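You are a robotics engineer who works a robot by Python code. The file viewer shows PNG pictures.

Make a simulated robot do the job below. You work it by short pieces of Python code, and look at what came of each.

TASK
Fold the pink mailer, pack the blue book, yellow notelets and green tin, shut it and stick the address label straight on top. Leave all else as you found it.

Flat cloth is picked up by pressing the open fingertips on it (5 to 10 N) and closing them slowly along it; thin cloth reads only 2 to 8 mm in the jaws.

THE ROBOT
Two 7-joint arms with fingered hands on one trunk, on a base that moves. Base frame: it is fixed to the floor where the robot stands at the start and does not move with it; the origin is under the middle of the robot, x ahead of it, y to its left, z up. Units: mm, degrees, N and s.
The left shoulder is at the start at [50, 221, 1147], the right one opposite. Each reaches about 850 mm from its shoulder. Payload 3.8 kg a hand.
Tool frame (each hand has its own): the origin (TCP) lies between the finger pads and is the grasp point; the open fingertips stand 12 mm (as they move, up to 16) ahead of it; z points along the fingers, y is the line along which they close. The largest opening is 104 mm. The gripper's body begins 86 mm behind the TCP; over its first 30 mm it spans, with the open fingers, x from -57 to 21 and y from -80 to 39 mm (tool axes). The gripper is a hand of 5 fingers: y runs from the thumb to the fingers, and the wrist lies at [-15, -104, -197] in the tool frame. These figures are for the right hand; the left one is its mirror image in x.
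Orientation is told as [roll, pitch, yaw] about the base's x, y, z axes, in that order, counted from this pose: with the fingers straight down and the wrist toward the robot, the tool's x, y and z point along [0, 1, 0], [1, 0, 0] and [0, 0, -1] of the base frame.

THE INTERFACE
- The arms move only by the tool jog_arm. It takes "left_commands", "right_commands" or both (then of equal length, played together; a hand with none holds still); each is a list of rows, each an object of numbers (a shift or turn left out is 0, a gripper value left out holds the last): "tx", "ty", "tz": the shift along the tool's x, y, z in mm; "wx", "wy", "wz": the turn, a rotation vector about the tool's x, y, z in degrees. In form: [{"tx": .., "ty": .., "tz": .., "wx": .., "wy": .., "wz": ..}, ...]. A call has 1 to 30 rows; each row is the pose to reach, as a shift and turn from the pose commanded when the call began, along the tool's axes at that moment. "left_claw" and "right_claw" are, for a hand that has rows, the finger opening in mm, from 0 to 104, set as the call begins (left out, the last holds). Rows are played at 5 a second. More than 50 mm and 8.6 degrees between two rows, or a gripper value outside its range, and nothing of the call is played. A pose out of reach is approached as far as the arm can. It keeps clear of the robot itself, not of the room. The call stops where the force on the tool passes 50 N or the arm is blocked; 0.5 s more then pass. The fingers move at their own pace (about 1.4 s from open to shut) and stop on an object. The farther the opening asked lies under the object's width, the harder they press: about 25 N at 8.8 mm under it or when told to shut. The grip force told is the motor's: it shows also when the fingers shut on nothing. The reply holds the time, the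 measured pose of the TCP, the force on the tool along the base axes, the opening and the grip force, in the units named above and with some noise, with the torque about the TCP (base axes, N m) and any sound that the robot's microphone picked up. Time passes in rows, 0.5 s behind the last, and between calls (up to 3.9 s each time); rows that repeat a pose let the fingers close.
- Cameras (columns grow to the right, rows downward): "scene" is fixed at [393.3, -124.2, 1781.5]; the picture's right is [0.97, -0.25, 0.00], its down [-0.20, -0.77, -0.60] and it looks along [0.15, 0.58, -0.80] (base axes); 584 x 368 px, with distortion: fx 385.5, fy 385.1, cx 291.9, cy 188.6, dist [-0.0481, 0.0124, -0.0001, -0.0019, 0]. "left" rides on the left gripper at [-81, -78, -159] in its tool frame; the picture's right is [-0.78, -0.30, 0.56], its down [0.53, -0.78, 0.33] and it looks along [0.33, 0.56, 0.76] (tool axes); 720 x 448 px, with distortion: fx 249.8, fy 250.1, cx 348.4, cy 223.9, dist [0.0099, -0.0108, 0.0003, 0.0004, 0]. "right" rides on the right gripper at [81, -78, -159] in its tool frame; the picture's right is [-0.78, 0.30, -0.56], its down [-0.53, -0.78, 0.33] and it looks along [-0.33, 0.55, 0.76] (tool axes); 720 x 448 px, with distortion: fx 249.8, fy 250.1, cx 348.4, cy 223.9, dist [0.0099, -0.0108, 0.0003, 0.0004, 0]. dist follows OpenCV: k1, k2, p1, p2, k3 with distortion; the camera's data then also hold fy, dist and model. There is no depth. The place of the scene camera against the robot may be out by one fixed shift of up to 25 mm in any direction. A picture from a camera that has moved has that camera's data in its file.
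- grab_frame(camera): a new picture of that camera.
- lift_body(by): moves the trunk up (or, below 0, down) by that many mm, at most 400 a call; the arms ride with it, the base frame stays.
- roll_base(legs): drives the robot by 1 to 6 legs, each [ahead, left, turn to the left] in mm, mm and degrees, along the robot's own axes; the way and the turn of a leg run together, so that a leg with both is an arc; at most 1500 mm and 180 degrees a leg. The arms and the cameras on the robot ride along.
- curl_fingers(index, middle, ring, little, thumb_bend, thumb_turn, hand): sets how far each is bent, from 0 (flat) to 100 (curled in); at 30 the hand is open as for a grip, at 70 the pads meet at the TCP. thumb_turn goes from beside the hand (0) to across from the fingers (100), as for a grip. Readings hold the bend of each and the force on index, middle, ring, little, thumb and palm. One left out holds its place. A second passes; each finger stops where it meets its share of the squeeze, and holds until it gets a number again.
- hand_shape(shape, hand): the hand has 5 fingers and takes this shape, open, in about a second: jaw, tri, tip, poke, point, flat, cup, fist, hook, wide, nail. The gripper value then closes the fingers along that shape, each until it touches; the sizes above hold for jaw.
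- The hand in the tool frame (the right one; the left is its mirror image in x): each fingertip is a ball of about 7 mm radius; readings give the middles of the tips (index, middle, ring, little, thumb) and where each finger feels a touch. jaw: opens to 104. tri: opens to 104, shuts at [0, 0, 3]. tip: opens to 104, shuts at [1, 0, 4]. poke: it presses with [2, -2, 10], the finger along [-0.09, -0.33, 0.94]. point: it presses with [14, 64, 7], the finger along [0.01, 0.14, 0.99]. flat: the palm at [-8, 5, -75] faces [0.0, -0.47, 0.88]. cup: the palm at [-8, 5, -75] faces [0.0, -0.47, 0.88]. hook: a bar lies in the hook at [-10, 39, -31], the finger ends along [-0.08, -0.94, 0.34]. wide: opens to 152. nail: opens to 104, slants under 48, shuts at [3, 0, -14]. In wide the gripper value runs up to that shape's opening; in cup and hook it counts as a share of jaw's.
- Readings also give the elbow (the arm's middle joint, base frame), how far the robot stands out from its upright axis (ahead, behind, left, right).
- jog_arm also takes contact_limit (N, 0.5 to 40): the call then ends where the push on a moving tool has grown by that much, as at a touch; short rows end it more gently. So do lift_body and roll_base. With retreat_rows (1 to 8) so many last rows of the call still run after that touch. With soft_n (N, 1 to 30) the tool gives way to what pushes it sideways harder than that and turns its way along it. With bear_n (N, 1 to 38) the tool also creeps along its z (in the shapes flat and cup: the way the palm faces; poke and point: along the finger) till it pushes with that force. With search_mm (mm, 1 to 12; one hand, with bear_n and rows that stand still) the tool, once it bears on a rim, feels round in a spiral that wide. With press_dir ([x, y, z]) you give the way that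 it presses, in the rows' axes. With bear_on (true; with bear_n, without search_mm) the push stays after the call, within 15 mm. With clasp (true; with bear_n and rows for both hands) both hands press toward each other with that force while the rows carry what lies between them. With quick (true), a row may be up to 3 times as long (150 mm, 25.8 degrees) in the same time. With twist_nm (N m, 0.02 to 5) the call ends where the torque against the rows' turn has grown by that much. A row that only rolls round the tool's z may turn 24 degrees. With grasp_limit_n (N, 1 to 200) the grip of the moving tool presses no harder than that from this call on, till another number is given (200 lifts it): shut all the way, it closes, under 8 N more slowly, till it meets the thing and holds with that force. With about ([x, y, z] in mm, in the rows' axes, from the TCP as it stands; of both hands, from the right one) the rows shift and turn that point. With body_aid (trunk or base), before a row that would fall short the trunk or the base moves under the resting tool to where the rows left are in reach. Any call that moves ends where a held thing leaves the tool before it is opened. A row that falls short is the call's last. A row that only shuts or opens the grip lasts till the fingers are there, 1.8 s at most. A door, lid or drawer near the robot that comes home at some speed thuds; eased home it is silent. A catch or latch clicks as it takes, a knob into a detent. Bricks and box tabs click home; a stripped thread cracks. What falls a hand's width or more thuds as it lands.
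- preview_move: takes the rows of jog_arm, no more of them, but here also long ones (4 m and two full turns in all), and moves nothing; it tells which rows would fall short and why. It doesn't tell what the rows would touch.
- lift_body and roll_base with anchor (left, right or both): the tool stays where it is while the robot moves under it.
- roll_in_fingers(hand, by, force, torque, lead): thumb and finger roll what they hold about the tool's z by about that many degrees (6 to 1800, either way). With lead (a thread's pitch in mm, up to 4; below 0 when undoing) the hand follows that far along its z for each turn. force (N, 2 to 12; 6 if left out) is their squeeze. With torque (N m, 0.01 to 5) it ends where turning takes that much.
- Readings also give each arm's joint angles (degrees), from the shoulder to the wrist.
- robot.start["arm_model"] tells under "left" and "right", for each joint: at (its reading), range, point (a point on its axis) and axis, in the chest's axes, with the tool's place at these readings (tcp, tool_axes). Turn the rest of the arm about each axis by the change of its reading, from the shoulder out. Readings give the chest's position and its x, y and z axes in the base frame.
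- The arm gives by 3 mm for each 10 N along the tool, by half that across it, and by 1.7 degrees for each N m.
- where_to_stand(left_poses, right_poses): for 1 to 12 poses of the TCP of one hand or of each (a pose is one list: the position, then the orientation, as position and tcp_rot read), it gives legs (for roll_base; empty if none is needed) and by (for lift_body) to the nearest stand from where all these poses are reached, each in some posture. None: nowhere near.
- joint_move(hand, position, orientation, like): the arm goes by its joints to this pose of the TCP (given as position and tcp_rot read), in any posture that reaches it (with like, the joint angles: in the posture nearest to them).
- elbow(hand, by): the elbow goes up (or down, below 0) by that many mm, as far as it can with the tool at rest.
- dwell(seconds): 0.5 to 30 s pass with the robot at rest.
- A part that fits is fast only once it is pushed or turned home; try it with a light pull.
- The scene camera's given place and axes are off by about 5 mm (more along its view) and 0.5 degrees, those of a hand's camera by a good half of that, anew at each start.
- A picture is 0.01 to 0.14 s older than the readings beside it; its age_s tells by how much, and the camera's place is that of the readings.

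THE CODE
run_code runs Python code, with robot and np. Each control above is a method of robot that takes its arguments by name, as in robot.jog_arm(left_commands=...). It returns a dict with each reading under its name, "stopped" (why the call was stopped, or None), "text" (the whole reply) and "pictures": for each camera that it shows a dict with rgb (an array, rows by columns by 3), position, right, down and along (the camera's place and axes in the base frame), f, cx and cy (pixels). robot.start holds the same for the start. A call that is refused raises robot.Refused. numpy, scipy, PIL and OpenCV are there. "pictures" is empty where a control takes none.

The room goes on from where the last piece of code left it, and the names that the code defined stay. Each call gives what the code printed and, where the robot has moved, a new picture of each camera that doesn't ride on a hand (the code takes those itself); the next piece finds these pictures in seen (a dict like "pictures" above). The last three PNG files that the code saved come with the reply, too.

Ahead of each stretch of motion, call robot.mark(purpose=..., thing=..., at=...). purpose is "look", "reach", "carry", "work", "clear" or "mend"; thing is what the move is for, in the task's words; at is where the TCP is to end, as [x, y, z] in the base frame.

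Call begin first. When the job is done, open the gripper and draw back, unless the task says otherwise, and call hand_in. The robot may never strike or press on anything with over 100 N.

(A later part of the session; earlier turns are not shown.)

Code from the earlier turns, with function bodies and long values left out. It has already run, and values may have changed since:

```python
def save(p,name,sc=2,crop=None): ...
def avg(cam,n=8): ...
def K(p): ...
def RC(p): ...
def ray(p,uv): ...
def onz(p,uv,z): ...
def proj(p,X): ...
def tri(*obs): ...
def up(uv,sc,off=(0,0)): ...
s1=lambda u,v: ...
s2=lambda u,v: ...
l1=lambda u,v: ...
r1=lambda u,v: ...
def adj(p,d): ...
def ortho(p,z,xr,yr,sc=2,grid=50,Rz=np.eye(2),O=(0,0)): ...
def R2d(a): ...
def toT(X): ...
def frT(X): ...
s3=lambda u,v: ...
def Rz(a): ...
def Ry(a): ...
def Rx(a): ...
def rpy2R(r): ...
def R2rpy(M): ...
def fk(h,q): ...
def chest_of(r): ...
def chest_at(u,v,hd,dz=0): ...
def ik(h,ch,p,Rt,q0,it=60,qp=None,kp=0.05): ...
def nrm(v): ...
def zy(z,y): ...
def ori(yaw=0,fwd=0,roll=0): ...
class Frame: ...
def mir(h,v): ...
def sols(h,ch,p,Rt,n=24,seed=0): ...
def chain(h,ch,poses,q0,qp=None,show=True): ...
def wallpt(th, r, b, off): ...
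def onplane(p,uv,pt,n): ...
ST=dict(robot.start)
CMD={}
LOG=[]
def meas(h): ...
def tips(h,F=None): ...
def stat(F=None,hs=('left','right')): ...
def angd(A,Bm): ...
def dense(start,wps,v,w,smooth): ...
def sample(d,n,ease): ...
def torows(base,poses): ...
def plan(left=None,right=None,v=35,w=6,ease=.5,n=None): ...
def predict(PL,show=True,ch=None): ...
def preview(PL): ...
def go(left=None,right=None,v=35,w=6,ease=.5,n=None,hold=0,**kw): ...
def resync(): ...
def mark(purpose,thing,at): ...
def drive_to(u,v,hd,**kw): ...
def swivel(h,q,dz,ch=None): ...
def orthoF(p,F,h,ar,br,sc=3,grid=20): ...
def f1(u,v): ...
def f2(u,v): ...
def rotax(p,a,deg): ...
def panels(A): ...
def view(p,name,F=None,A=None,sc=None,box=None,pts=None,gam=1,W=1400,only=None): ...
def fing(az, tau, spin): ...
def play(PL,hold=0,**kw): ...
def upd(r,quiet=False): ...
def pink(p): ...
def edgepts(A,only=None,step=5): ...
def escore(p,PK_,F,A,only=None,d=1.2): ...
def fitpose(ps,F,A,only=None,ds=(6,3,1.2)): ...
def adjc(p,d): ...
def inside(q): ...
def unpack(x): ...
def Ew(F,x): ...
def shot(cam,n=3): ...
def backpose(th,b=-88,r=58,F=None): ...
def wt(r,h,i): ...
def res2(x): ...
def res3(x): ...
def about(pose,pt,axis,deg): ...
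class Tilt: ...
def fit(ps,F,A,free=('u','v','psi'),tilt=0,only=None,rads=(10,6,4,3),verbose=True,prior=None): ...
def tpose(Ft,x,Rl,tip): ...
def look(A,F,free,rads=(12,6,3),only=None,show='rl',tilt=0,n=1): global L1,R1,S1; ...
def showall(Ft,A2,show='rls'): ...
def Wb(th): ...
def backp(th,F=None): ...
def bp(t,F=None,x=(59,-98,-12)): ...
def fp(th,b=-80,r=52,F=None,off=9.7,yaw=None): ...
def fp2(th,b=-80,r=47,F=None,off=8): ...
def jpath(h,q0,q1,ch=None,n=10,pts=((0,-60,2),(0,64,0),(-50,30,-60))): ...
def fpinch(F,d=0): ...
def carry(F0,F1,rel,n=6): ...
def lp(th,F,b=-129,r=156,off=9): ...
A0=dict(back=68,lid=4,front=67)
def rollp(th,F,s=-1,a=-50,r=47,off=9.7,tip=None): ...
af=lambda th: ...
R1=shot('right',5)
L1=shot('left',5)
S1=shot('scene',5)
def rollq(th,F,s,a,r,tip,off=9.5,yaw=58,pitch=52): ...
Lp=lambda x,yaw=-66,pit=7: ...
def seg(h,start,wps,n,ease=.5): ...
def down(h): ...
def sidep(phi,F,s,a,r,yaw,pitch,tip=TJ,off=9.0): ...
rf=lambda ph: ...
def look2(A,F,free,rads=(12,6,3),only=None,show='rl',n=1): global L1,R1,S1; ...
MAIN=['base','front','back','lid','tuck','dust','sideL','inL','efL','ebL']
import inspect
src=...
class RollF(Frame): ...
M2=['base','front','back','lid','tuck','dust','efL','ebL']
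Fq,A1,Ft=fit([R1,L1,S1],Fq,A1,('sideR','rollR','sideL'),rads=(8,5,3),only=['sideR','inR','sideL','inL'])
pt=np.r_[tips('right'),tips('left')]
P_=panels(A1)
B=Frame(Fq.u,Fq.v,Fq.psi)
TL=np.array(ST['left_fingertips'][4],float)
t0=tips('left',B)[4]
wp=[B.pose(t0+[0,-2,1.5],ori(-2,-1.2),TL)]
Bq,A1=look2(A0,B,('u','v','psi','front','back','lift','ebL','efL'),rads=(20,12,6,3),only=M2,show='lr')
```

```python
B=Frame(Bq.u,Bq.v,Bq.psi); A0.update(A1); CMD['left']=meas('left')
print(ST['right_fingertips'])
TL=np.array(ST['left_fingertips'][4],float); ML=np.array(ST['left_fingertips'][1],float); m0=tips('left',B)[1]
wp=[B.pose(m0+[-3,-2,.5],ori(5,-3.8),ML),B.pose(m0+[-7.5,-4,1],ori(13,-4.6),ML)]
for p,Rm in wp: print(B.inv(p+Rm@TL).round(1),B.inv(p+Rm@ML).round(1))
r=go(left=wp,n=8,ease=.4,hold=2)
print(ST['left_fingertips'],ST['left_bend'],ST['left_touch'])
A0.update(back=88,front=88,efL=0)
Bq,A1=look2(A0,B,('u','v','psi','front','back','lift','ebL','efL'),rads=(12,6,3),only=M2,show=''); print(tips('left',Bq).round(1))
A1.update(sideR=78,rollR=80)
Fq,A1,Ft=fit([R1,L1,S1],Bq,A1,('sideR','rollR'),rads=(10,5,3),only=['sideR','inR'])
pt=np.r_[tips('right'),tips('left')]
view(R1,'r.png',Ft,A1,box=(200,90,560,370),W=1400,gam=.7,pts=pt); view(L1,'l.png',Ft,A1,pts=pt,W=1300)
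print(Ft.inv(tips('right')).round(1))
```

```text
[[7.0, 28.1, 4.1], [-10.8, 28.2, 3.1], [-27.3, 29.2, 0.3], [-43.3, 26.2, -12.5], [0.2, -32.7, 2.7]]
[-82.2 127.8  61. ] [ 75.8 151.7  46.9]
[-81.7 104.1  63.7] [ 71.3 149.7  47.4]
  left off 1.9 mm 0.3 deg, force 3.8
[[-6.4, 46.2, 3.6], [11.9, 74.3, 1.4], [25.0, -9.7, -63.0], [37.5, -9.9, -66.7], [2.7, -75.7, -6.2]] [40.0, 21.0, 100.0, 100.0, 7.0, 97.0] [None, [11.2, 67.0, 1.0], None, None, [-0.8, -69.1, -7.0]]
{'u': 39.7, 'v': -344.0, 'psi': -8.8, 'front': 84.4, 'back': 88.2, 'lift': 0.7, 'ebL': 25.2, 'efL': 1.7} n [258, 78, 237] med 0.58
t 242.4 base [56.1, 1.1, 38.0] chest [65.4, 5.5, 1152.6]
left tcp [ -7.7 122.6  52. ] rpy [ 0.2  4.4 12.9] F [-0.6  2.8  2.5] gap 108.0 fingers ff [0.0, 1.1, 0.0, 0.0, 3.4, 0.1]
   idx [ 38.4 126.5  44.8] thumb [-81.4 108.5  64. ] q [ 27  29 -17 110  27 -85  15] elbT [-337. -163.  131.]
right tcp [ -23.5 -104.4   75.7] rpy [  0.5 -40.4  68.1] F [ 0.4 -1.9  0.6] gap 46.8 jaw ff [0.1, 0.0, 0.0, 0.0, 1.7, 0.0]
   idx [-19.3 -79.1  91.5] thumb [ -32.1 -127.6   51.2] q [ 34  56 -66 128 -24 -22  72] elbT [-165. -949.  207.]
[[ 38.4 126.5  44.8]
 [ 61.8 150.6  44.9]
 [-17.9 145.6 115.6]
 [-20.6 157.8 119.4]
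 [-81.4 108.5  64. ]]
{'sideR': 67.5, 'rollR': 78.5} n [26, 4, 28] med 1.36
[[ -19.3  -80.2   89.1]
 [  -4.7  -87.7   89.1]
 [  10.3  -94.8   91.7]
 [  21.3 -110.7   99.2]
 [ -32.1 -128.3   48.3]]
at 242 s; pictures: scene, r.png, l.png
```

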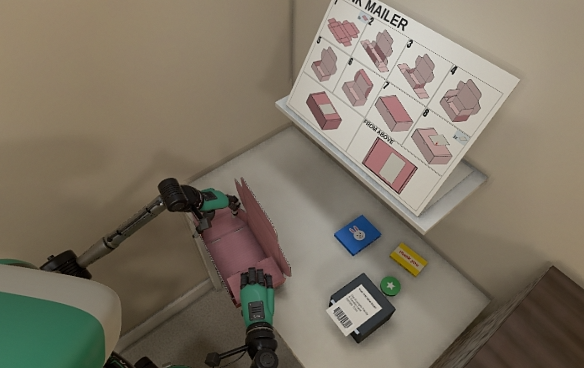

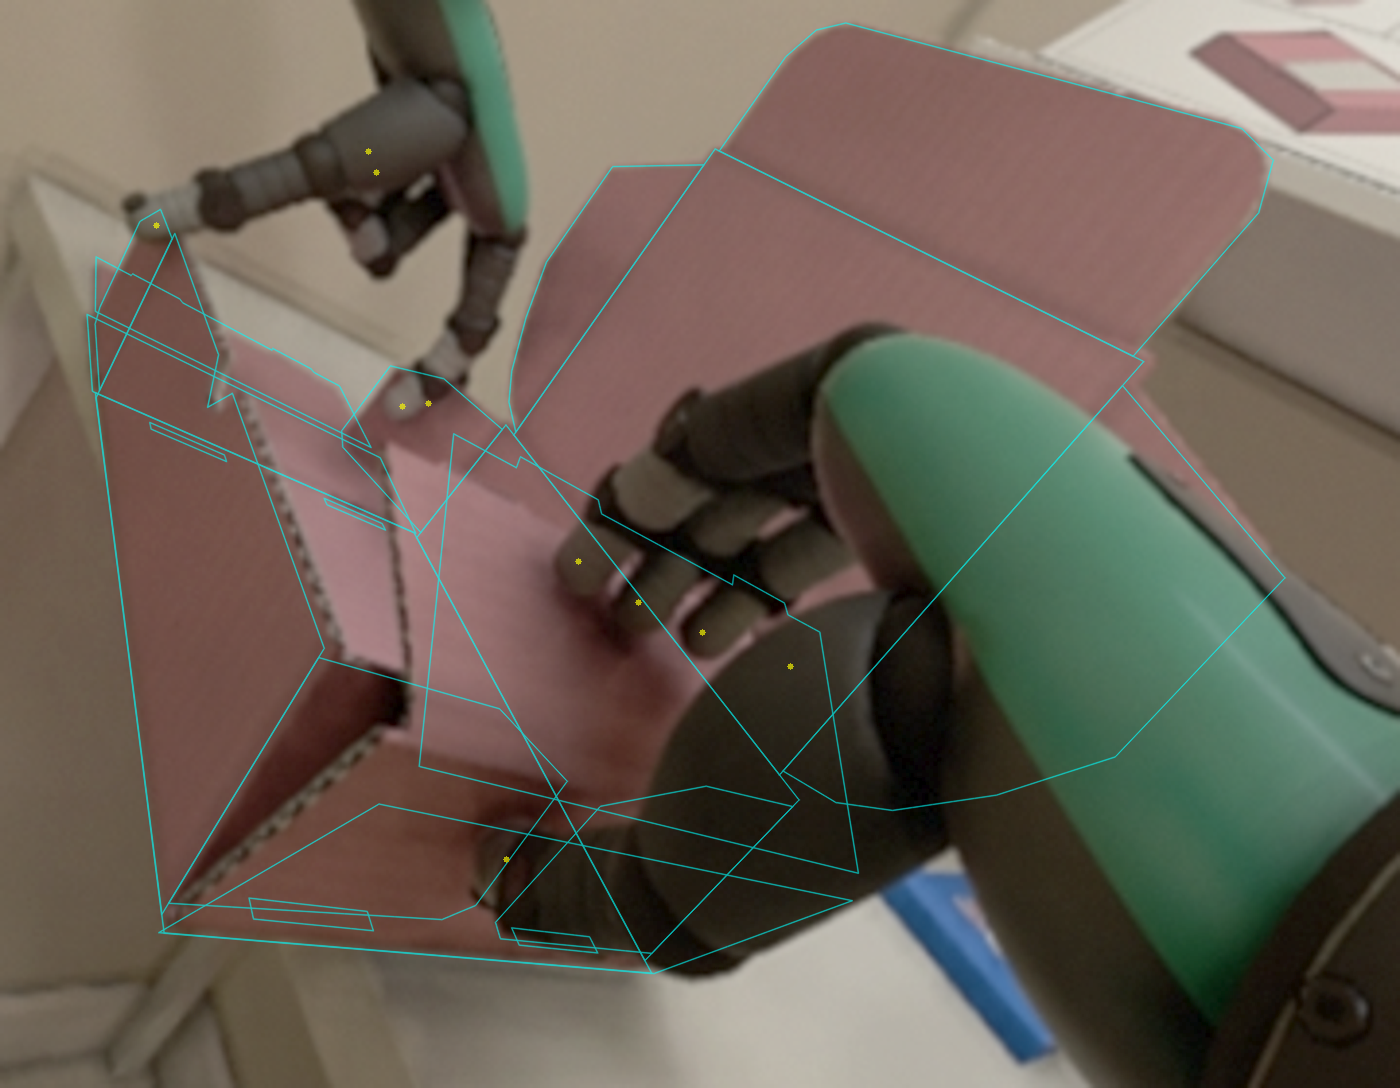

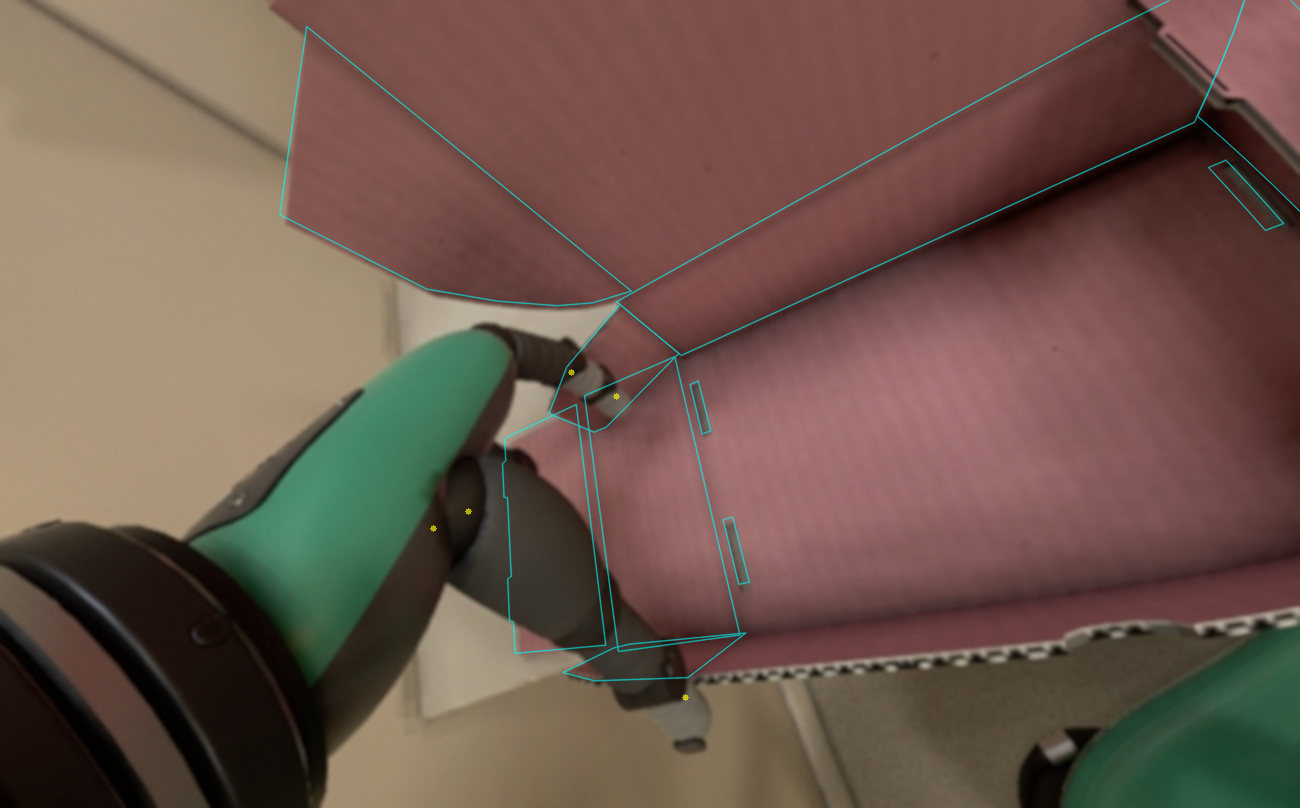

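```python
B=Frame(Bq.u,Bq.v,Bq.psi); CMD['right']=meas('right')
TR=np.array(ST['right_fingertips'][4],float); IR=np.array(ST['right_fingertips'][0],float)
wp=[B.pose([-30,-122,50],ori(68,35),TR),B.pose([-27,-119.5,49],ori(70,24),TR),B.pose([-24,-119,47],ori(75,10),TR),B.pose([-21,-119,45],ori(82,-4),TR)]
for p,Rm in wp: print(B.inv(p+Rm@IR).round(1),B.inv(p+Rm@[-27.3,29,0]).round(1))
PL=plan(right=wp,v=12,w=4.5,ease=.3); predict(PL)
mark('work','pink mailer, right inner wall',wp[-1][0])
r=play(PL,hold=1)
A0.update(A1); A0.update(sideR=89,rollR=128,efR=90,ebR=90)
Bq,A1=look2(A0,B,('u','v','psi','front','back','lift','ebL'),rads=(10,6,3),only=M2,show='')
Fq,A1,Ft=fit([R1,L1,S1],Bq,A1,('sideR','rollR'),rads=(10,5,3),only=['sideR','inR'])
pt=np.r_[tips('right'),tips('left')]
view(R1,'r.png',Ft,A1,gam=.7,pts=pt); view(L1,'l.png',Ft,A1,pts=pt,W=1300)
print(Ft.inv(tips('right')).round(1),ST['right_fingertips'])
```

```text
[-15.8 -70.1  85.3] [ 13.7 -85.   88.7]
[-12.7 -61.8  73.5] [ 17.5 -74.9  77.3]
[-13.7 -56.2  56.4] [ 17.8 -65.7  60.6]
[-18.4 -55.   38.8] [ 14.2 -59.6  43.2]
pred right 11 rows; err 0.0 q [ 86  37 -98 111  64 -49  22] elb [ -33. -837.  314.] elb v -941.0 -837.0 wr v max -516.0 wr [  -1. -516.  249.]
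  right off 2.3 mm 0.4 deg, force 1.8
{'u': 40.8, 'v': -344.7, 'psi': -8.1, 'front': 85.4, 'back': 88.3, 'lift': 0.3, 'ebL': 23.5} n [221, 78, 232] med 0.59
t 245.4 base [56.1, 1.1, 38.0] chest [65.2, 4.8, 1153.3]
left tcp [ -7.6 123.1  52.1] rpy [ 0.2  4.4 12.3] F [0.6 1.9 1.8] gap 107.8 fingers ff [0.0, 1.1, 0.1, 0.1, 2.7, 0.1]
   idx [ 38.5 126.6  44.9] thumb [-81.3 108.9  63.8] q [ 26  29 -17 110  27 -85  15] elbT [-337. -163.  131.]
right tcp [-17.4 -84.8  46.4] rpy [-0.1  3.7 81.5] F [ 0.4 -1.3  1.2] gap 46.3 jaw ff [0.1, 0.8, 0.1, 0.0, 1.2, 0.0]
   idx [-18.7 -55.3  40.2] thumb [ -22.4 -118.1   45.8] q [ 86  37 -97 111  64 -49  21] elbT [ -33. -838.  312.]
{'sideR': 90.5, 'rollR': 133.2} n [30, 0, 27] med 1.50
[[ -18.7  -55.5   39.3]
 [  -2.7  -58.5   40.2]
 [  13.9  -60.3   43.3]
 [  29.4  -64.8   56.3]
 [ -22.4 -118.4   44.5]] [[5.6, 29.3, 4.3], [-10.6, 28.7, 3.4], [-27.3, 29.2, 0.3], [-43.3, 26.2, -12.5], [0.0, -33.6, 2.8]]
at 245 s; pictures: scene, r.png, l.png
```

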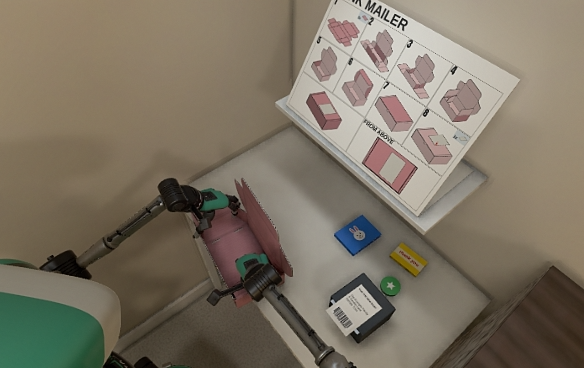

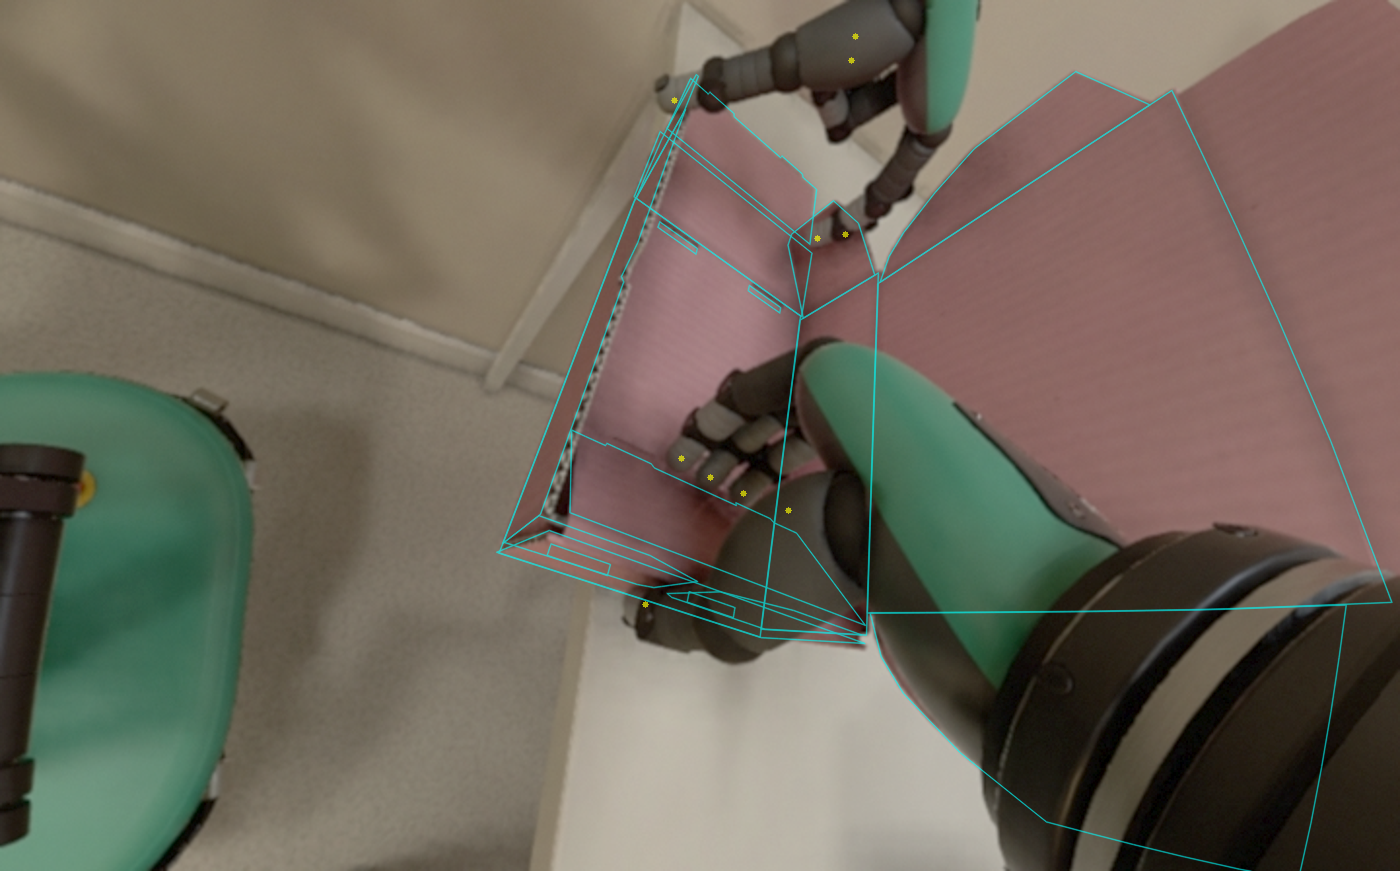

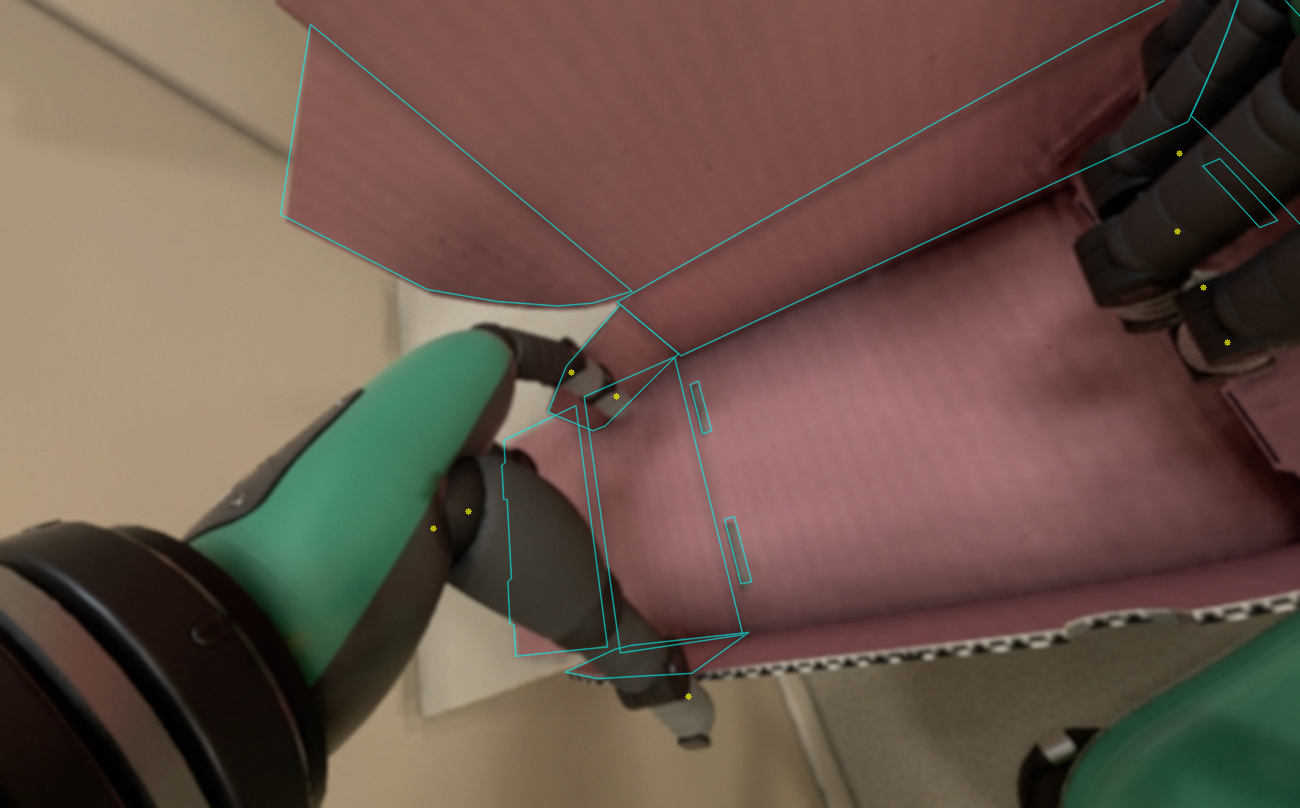

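```python
B=Frame(Bq.u,Bq.v,Bq.psi); CMD['right']=meas('right')
wp=[B.pose([-16,-91,43],ori(84,-4)),B.pose([-13,-106.5,32],ori(89,-3))]
Rs=[wp[0]]+seg('right',wp[0],wp[1:],6,0)
PL={'right':Rs}; predict(PL)
r=play(PL,hold=3,right_claw=0,grasp_limit_n=7)
stat(B); print(tips('right',B).round(1))
A0.update(A1); A0.update(sideR=90,rollR=170)
Bq,A1=look2(A0,B,('u','v','psi','front','back','lift','ebL'),rads=(10,6,3),only=M2,show='rl')
```

```text
pred right 7 rows; err 0.0 q [ 85  41 -98 110  71 -44   6] elb [ -42. -859.  311.] elb v -859.0 -844.0 wr v max -524.0 wr [  13. -544.  234.]
  right off 2.6 mm 0.2 deg, force 0.5
t 247.9 base [56.1, 1.1, 38.0] chest [65.4, 4.8, 1153.3]
left tcp [ -8.1 122.2  50.9] rpy [ 0.3  4.3 12.2] F [ 0.9 -0.7  0.2] gap 108.0 fingers ff [0.0, 0.7, 0.1, 0.1, 1.0, 0.0]
   idx [ 38.  125.6  43.8] thumb [-82.2 104.8  62.4] q [ 26  29 -17 110  27 -85  15] elbT [-341. -162.  133.]
right tcp [ -14.  -104.2   31.4] rpy [ 0.1  3.  88.9] F [-0.1  0.4  0.3] gap 25.5 jaw ff [1.1, 1.1, 0.1, 0.0, 2.2, 0.0]
   idx [-19.7 -86.4  27.8] thumb [ -15.  -123.4   30.1] q [ 85  41 -98 110  71 -44   6] elbT [ -40. -856.  308.]
[[ -19.7  -86.4   27.8]
 [  -3.   -86.7   26.4]
 [  14.3  -82.1   30.1]
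 [  29.2  -89.1   42. ]
 [ -15.  -123.4   30.1]]
{'u': 42.0, 'v': -350.7, 'psi': -7.8, 'front': 84.4, 'back': 88.5, 'lift': -0.0, 'ebL': 22.8} n [138, 77, 223] med 0.49
t 247.9 base [56.1, 1.1, 38.0] chest [65.4, 4.8, 1153.3]
left tcp [ -9.4 128.   50.9] rpy [ 0.3  4.3 11.9] F [ 0.8 -0.7  0.2] gap 108.0 fingers ff [0.0, 0.7, 0.1, 0.1, 1.0, 0.0]
   idx [ 36.7 131.2  43.8] thumb [-83.6 111.   62.4] q [ 26  29 -17 110  27 -85  15] elbT [-341. -162.  133.]
right tcp [-16.5 -98.3  31.4] rpy [ 0.1  3.  88.6] F [-0.1  0.4  0.3] gap 25.5 jaw ff [1.1, 1.1, 0.1, 0.0, 2.2, 0.0]
   idx [-22.1 -80.5  27.8] thumb [ -17.6 -117.6   30.1] q [ 85  41 -98 110  71 -44   6] elbT [ -40. -856.  308.]
at 248 s; pictures: scene, r.png, l.png
```

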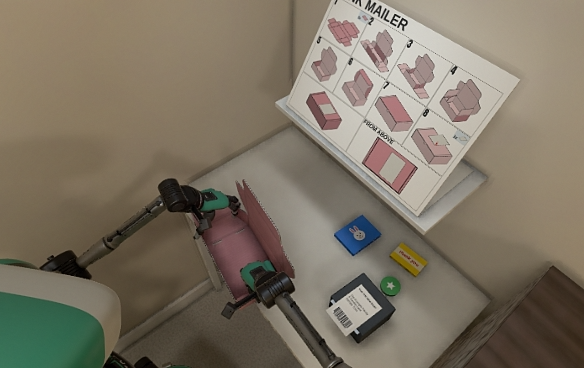

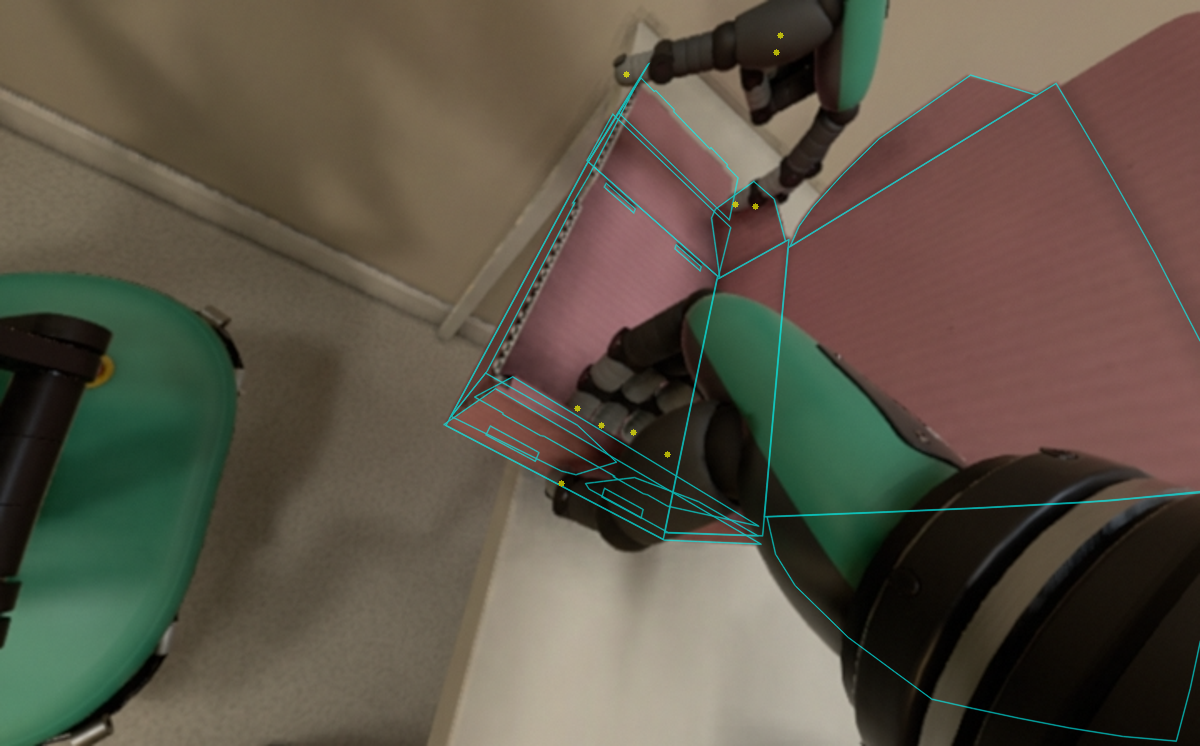

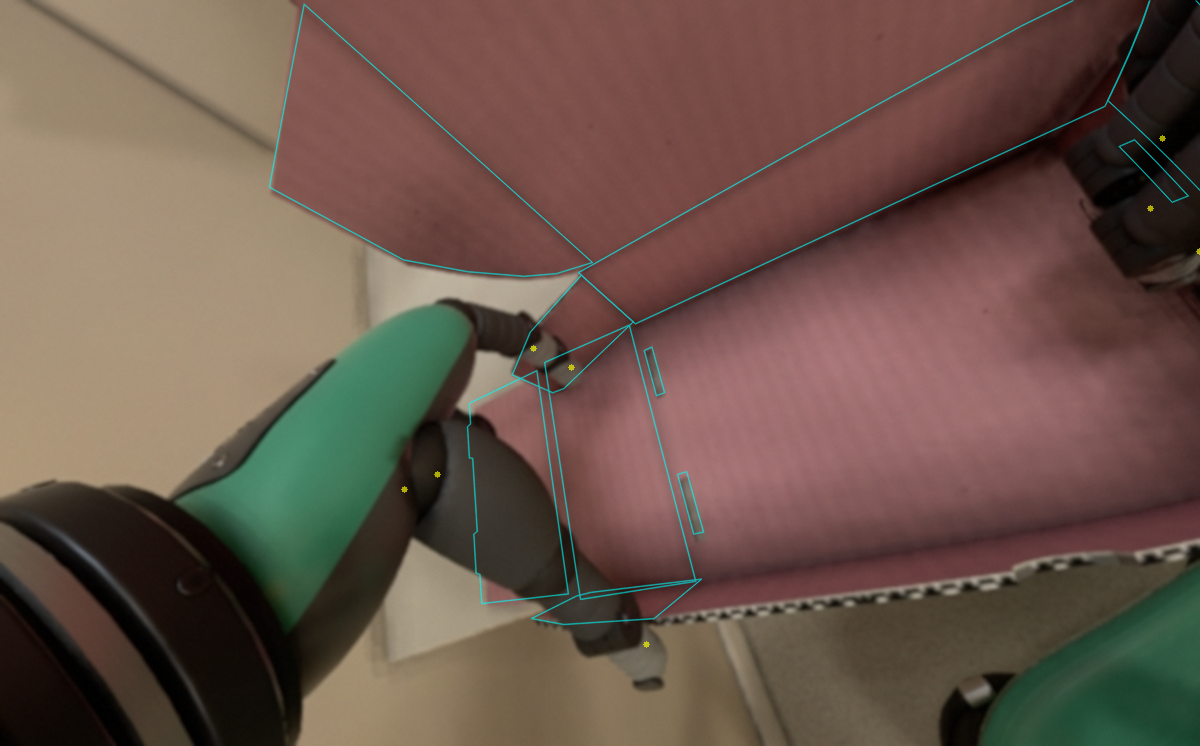

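```python
B=Frame(Bq.u,Bq.v,Bq.psi); CMD['right']=meas('right')
p_=B.pose([-16.5,-103,31],ori(89.5,-3))
r=play({'right':[p_]},hold=6,right_claw=0,grasp_limit_n=200)
print(r['text'][-400:])
A0.update(A1); A0.update(sideR=90,rollR=178)
Bq,A1=look2(A0,B,('u','v','psi','front','back','lift','ebL'),rads=(10,6,3),only=M2,show='rl'); print(tips('right',Bq).round(1))
```

```text
STOPPED: stopped in row 6 (left hand): the held thing left the tool; the commanded pose is now the measured one
  > stopped in row 6 (left hand): the held thing left the tool; the commanded pose is now the measured one
 4.5]
right_elbow: [521.2, -141.4, 1086.3]
trunk travel left (down, up): [-225.0, 231.0]
robot x, y, heading: [56.2, 1.1, 38.0]
stands out: [610.0, 362.0, 428.0, 461.0]
chest position: [65.4, 4.7, 1153.2]
chest axes: [[0.7808, 0.6088, -0.1404], [-0.6149, 0.7886, 0.0001], [0.1108, 0.0862, 0.9901]]
stopped in row 6 (left hand): the held thing left the tool; the commanded pose is now the measured one
{'u': 41.1, 'v': -352.8, 'psi': -7.5, 'front': 84.6, 'back': 88.3, 'lift': -0.1, 'ebL': 21.2} n [142, 77, 213] med 0.45
t 249.4 base [56.2, 1.1, 38.0] chest [65.4, 4.7, 1153.2]
left tcp [ -8.3 130.4  50.8] rpy [ 0.4  4.3 11.6] F [-0.9  0.7  0.9] gap 108.7 fingers ff [0.0, 0.9, 0.0, 0.0, 1.0, 0.0]
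   idx [ 37.8 133.4  43.7] thumb [-83.4 113.6  64.3] q [ 26  29 -17 110  27 -85  15] elbT [-342. -163.  132.]
right tcp [ -15.7 -102.2   32.5] rpy [-0.2  2.9 89.2] F [ 0.2 -1.4  0.8] gap 19.1 jaw ff [9.5, 4.9, 0.4, 0.1, 16.9, 0.1]
   idx [-21.9 -87.4  29.1] thumb [ -16.6 -117.3   30.8] q [ 84  42 -98 111  72 -44   4] elbT [ -42. -863.  308.]
[[ -21.9  -87.4   29.1]
 [  -4.1  -86.3   27.3]
 [  12.3  -86.8   32.1]
 [  27.2  -88.9   44.7]
 [ -16.6 -117.3   30.8]]
at 250 s; pictures: scene, r.png, l.png
```

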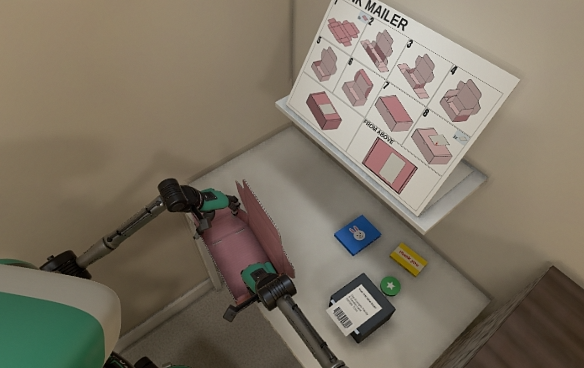

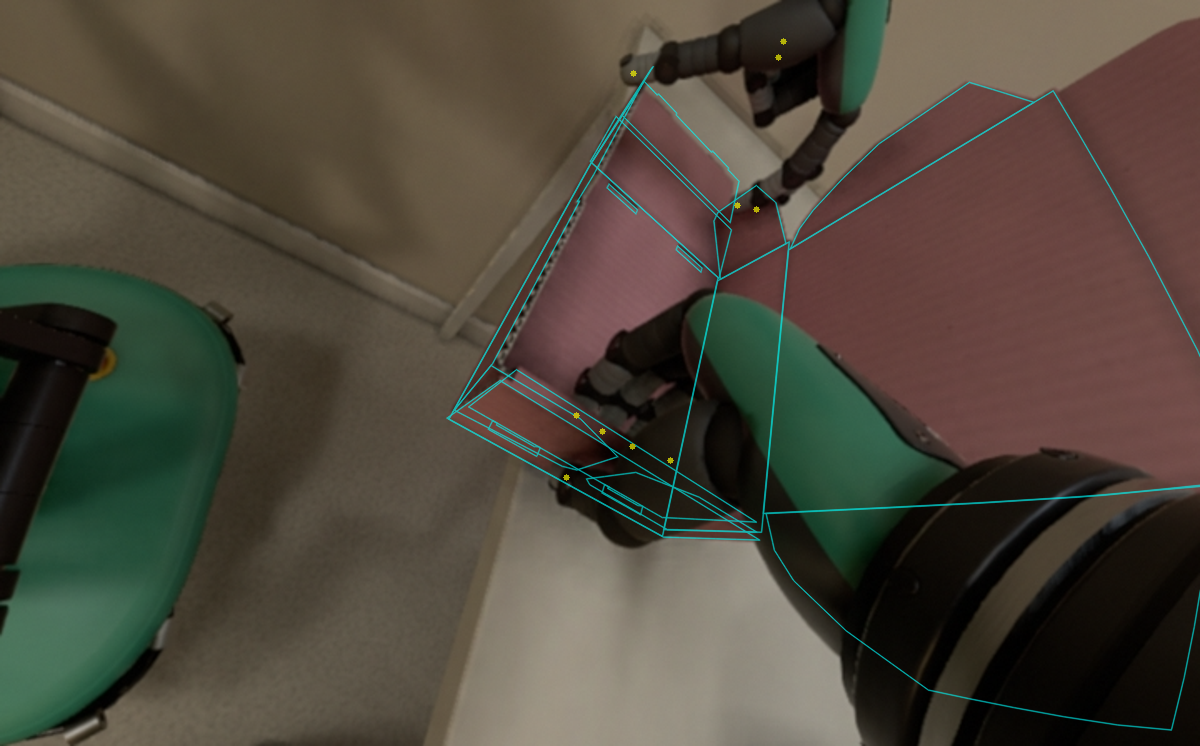

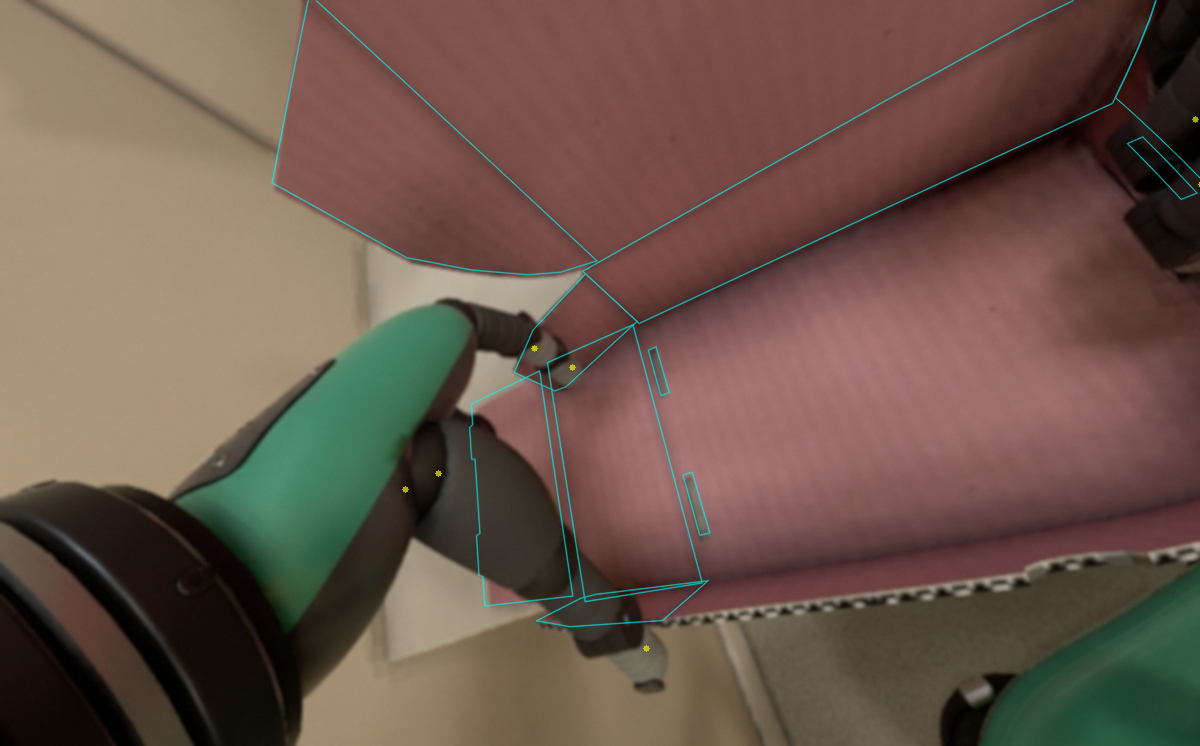

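```python
B=Frame(Bq.u,Bq.v,Bq.psi); A0.update(A1)
r=upd(robot.dwell(seconds=1.0)); print([k for k in r if 'sound' in k or 'heard' in k])
Bq,A1=look2(A0,B,('u','v','psi','front','back','lift','ebL'),rads=(6,3),only=M2,show='',n=3); print(tips('right',Bq).round(1),ST['right_gripper_force'])
view(R1,'r.png',box=(250,190,410,330),W=1300,gam=.7); view(L1,'l.png',box=(600,20,720,200),W=800,gam=.6); view(S1,'s.png',box=(200,230,310,330),W=1100,gam=.7);
```

```text
[]
{'u': 41.5, 'v': -347.6, 'psi': -7.4, 'front': 83.4, 'back': 88.3, 'lift': -0.1, 'ebL': 23.1} n [117, 79, 218] med 0.54
t 251.0 base [56.1, 1.1, 38.0] chest [65.5, 5.0, 1153.3]
left tcp [ -7.7 125.4  50.7] rpy [ 0.3  4.3 11.5] F [-0.6  0.4  0.6] gap 110.2 fingers ff [0.0, 1.0, 0.0, 0.0, 1.0, 0.0]
   idx [ 38.4 128.3  43.6] thumb [-83.6 106.8  64.4] q [ 26  29 -17 110  27 -85  15] elbT [-342. -163.  132.]
right tcp [ -14.9 -105.3   31.2] rpy [ 0.   2.9 89.2] F [ 0.2 -0.7 -0.3] gap 8.5 jaw ff [11.7, 5.9, 1.1, 1.1, 19.8, 0.1]
   idx [-22.7 -95.6  28.6] thumb [ -16.1 -114.6   31.1] q [ 84  42 -98 111  72 -44   4] elbT [ -44. -862.  311.]
[[ -22.7  -95.6   28.6]
 [  -4.3  -94.9   27.7]
 [  11.9  -94.5   30.9]
 [  26.7  -95.4   42.7]
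 [ -16.1 -114.6   31.1]] 25.0
at 251 s; pictures: scene, r.png, l.png, s.png
```

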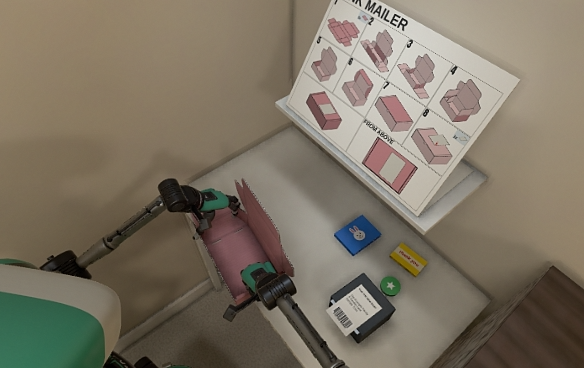

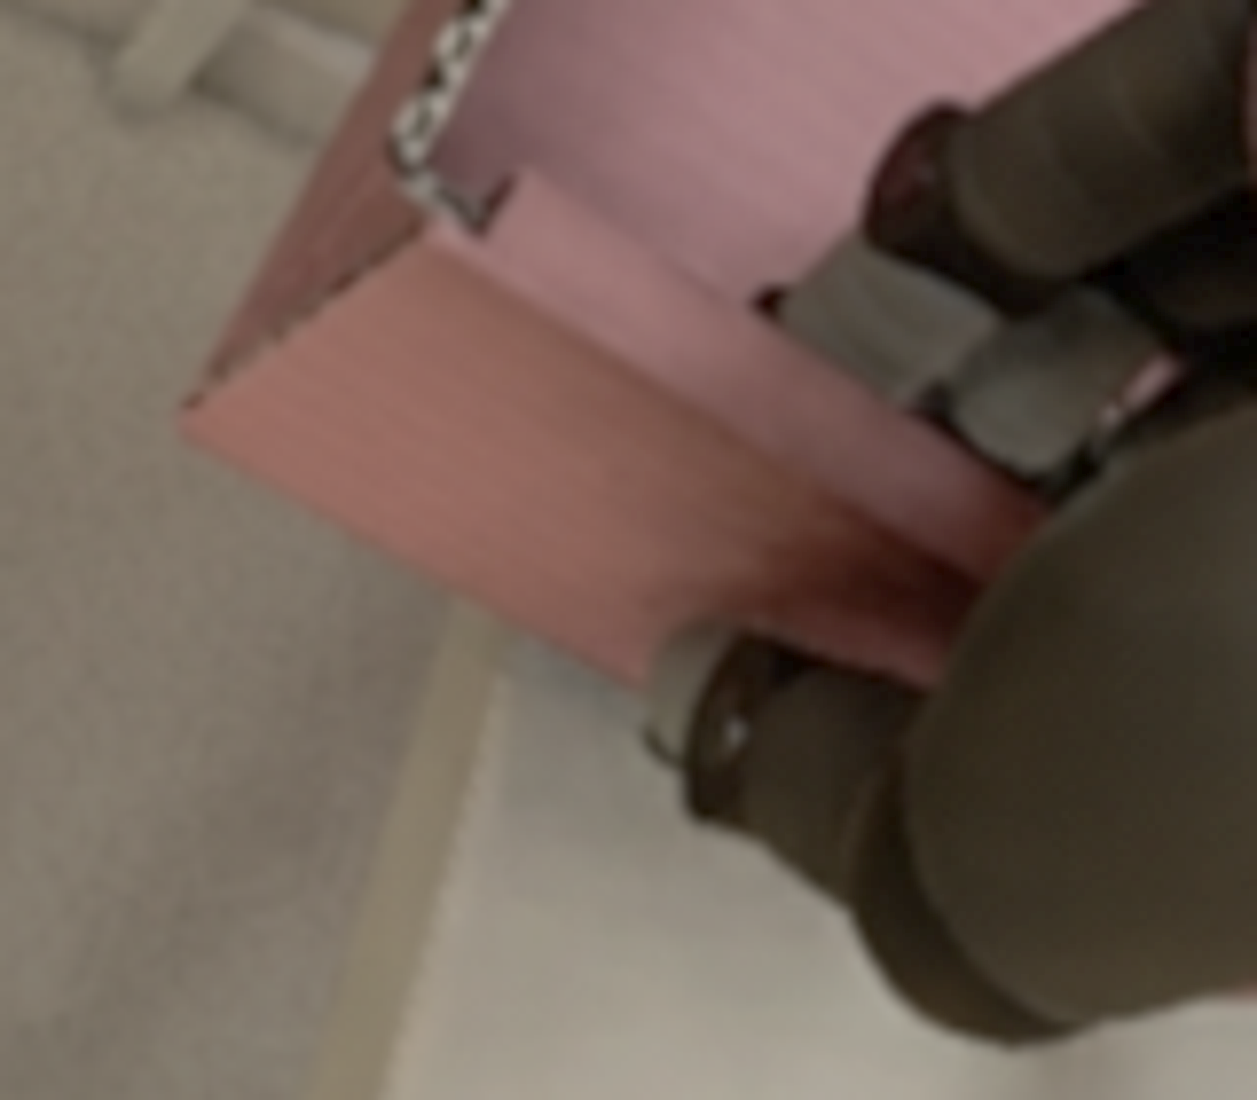

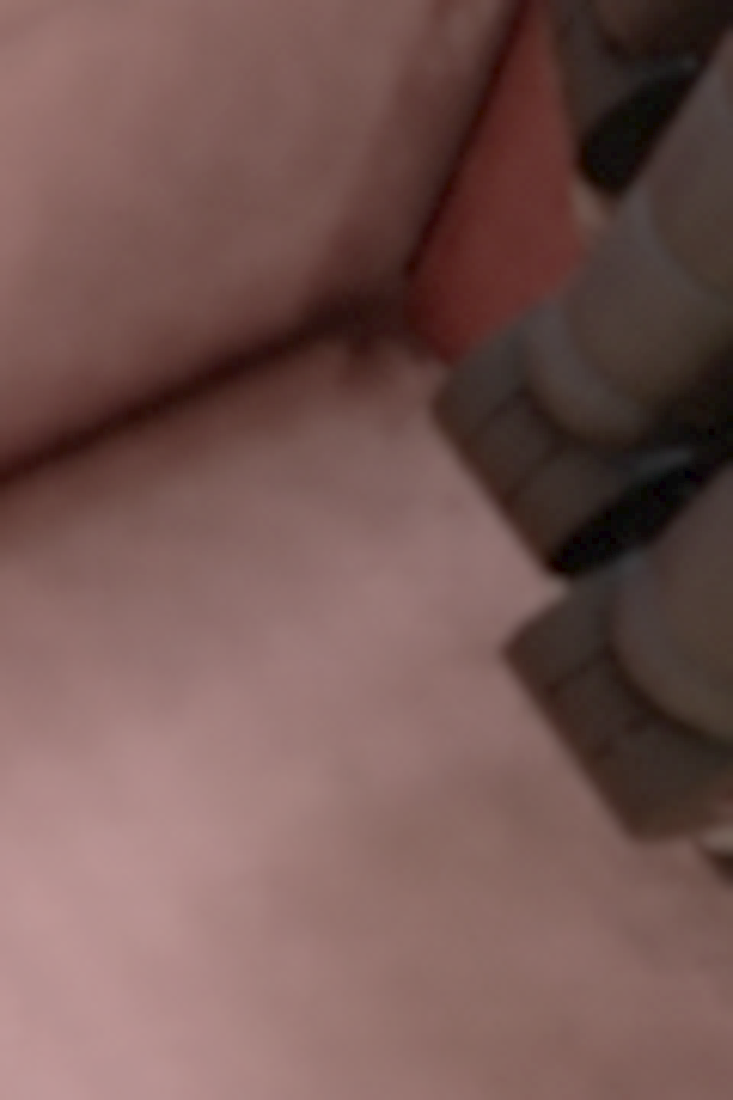

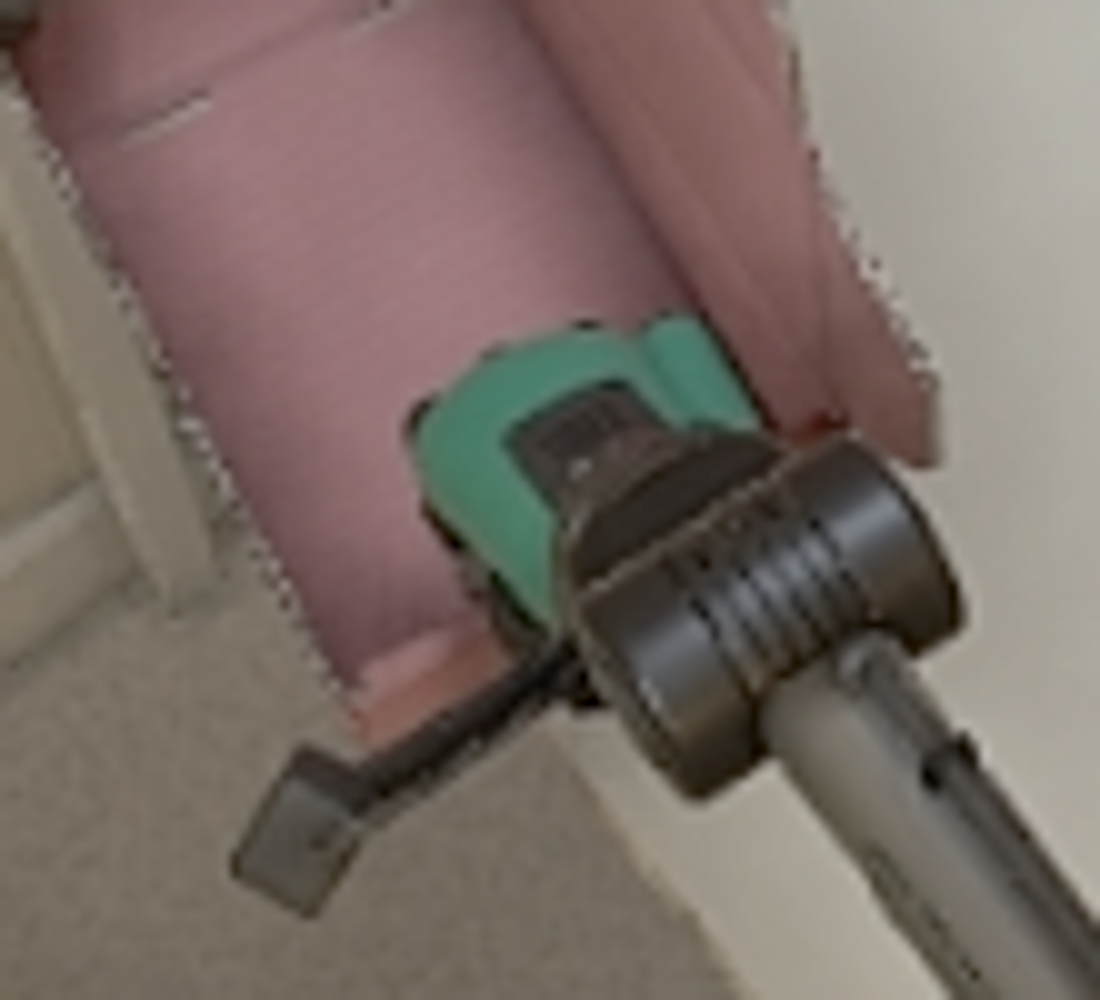

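```python
for e in LOG[-3:]:
    print([l for l in e['text'].split('\n') if not l.startswith(('left_','right_','chest','trunk','robot x','stands'))]); print([k for k in e if not k.startswith(('left_','right_'))])
print(LOG[-1]['text'])
```

```text
['t: 247.9']
['stopped', 'text', 't', "right joints allow a turn about the tool's z of", 'trunk travel left (down, up)', 'robot x, y, heading', 'stands out', 'chest position', 'chest axes']
['t: 249.4', 'stopped in row 6 (left hand): the held thing left the tool; the commanded pose is now the measured one']
['stopped', 'text', 't', "right joints allow a turn about the tool's z of", 'trunk travel left (down, up)', 'robot x, y, heading', 'stands out', 'chest position', 'chest axes', 'stopped in row 6 (left hand)']
['t: 251.0']
['stopped', 'text', 't', 'trunk travel left (down, up)', 'robot x, y, heading', 'stands out', 'chest position', 'chest axes']
t: 251.0
left_position: [344.0, 481.0, 829.3]
left_tcp_rot: [0.3, 4.3, 28.2]
left_force: [-0.7, 0.2, 0.6]
left_mean force: [0.04, 0.65, 0.22]
left_wrist_torque: [-0.03, -0.03, 0.01]
left_finger_gap: 110.2
left_gripper_force: 1.1
left_shape: fingers
left_bend: [40.0, 22.0, 100.0, 100.0, 0.0, 95.0]
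left_finger forces: [0.0, 1.0, 0.0, 0.0, 1.0, 0.0]
left_fingertips: [[-6.4, 46.2, 3.6], [11.9, 73.4, 4.0], [25.0, -9.7, -63.0], [37.5, -9.9, -66.7], [-3.0, -78.8, -7.8]]
left_touch: [-, [11.4, 66.3, 2.3], -, -, [-4.5, -70.9, -7.1]]
left_joint angles: [26.4, 28.9, -16.7, 110.1, 27.0, -84.9, 15.1]
left_elbow: [-38.3, 375.1, 910.1]
right_position: [403.3, 258.0, 809.8]
right_tcp_rot: [0.0, 2.9, 105.9]
right_force: [0.4, -0.6, -0.3]
right_mean force: [-0.07, -0.6, 0.05]
right_wrist_torque: [0.0, 0.02, 0.05]
right_finger_gap: 8.5
right_gripper_force: 25.0
right_shape: jaw
right_bend: [69.0, 69.0, 68.0, 70.0, 66.0, 100.0]
right_finger forces: [11.7, 5.9, 1.1, 1.1, 19.8, 0.1]
right_fingertips: [[7.9, 9.7, 2.1], [-10.5, 10.7, 3.0], [-26.7, 11.1, -0.3], [-41.5, 9.9, -12.0], [1.1, -9.3, 0.6]]
right_touch: [[7.4, 4.3, 4.0], [-10.9, 4.1, 2.4], [-27.1, 4.8, 0.0], [-42.8, 5.6, -12.3], [1.1, -5.1, 1.1]]
right_joint angles: [84.5, 41.9, -97.7, 110.6, 71.8, -44.1, 4.4]
right_elbow: [518.8, -141.3, 1089.2]
trunk travel left (down, up): [-225.0, 231.0]
robot x, y, heading: [56.1, 1.1, 38.0]
stands out: [611.0, 362.0, 428.0, 460.0]
chest position: [65.5, 5.0, 1153.3]
chest axes: [[0.7808, 0.6088, -0.1405], [-0.6149, 0.7886, 0.0], [0.1108, 0.0865, 0.9901]]
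at 251 s; pictures: none, as the robot has not moved
```

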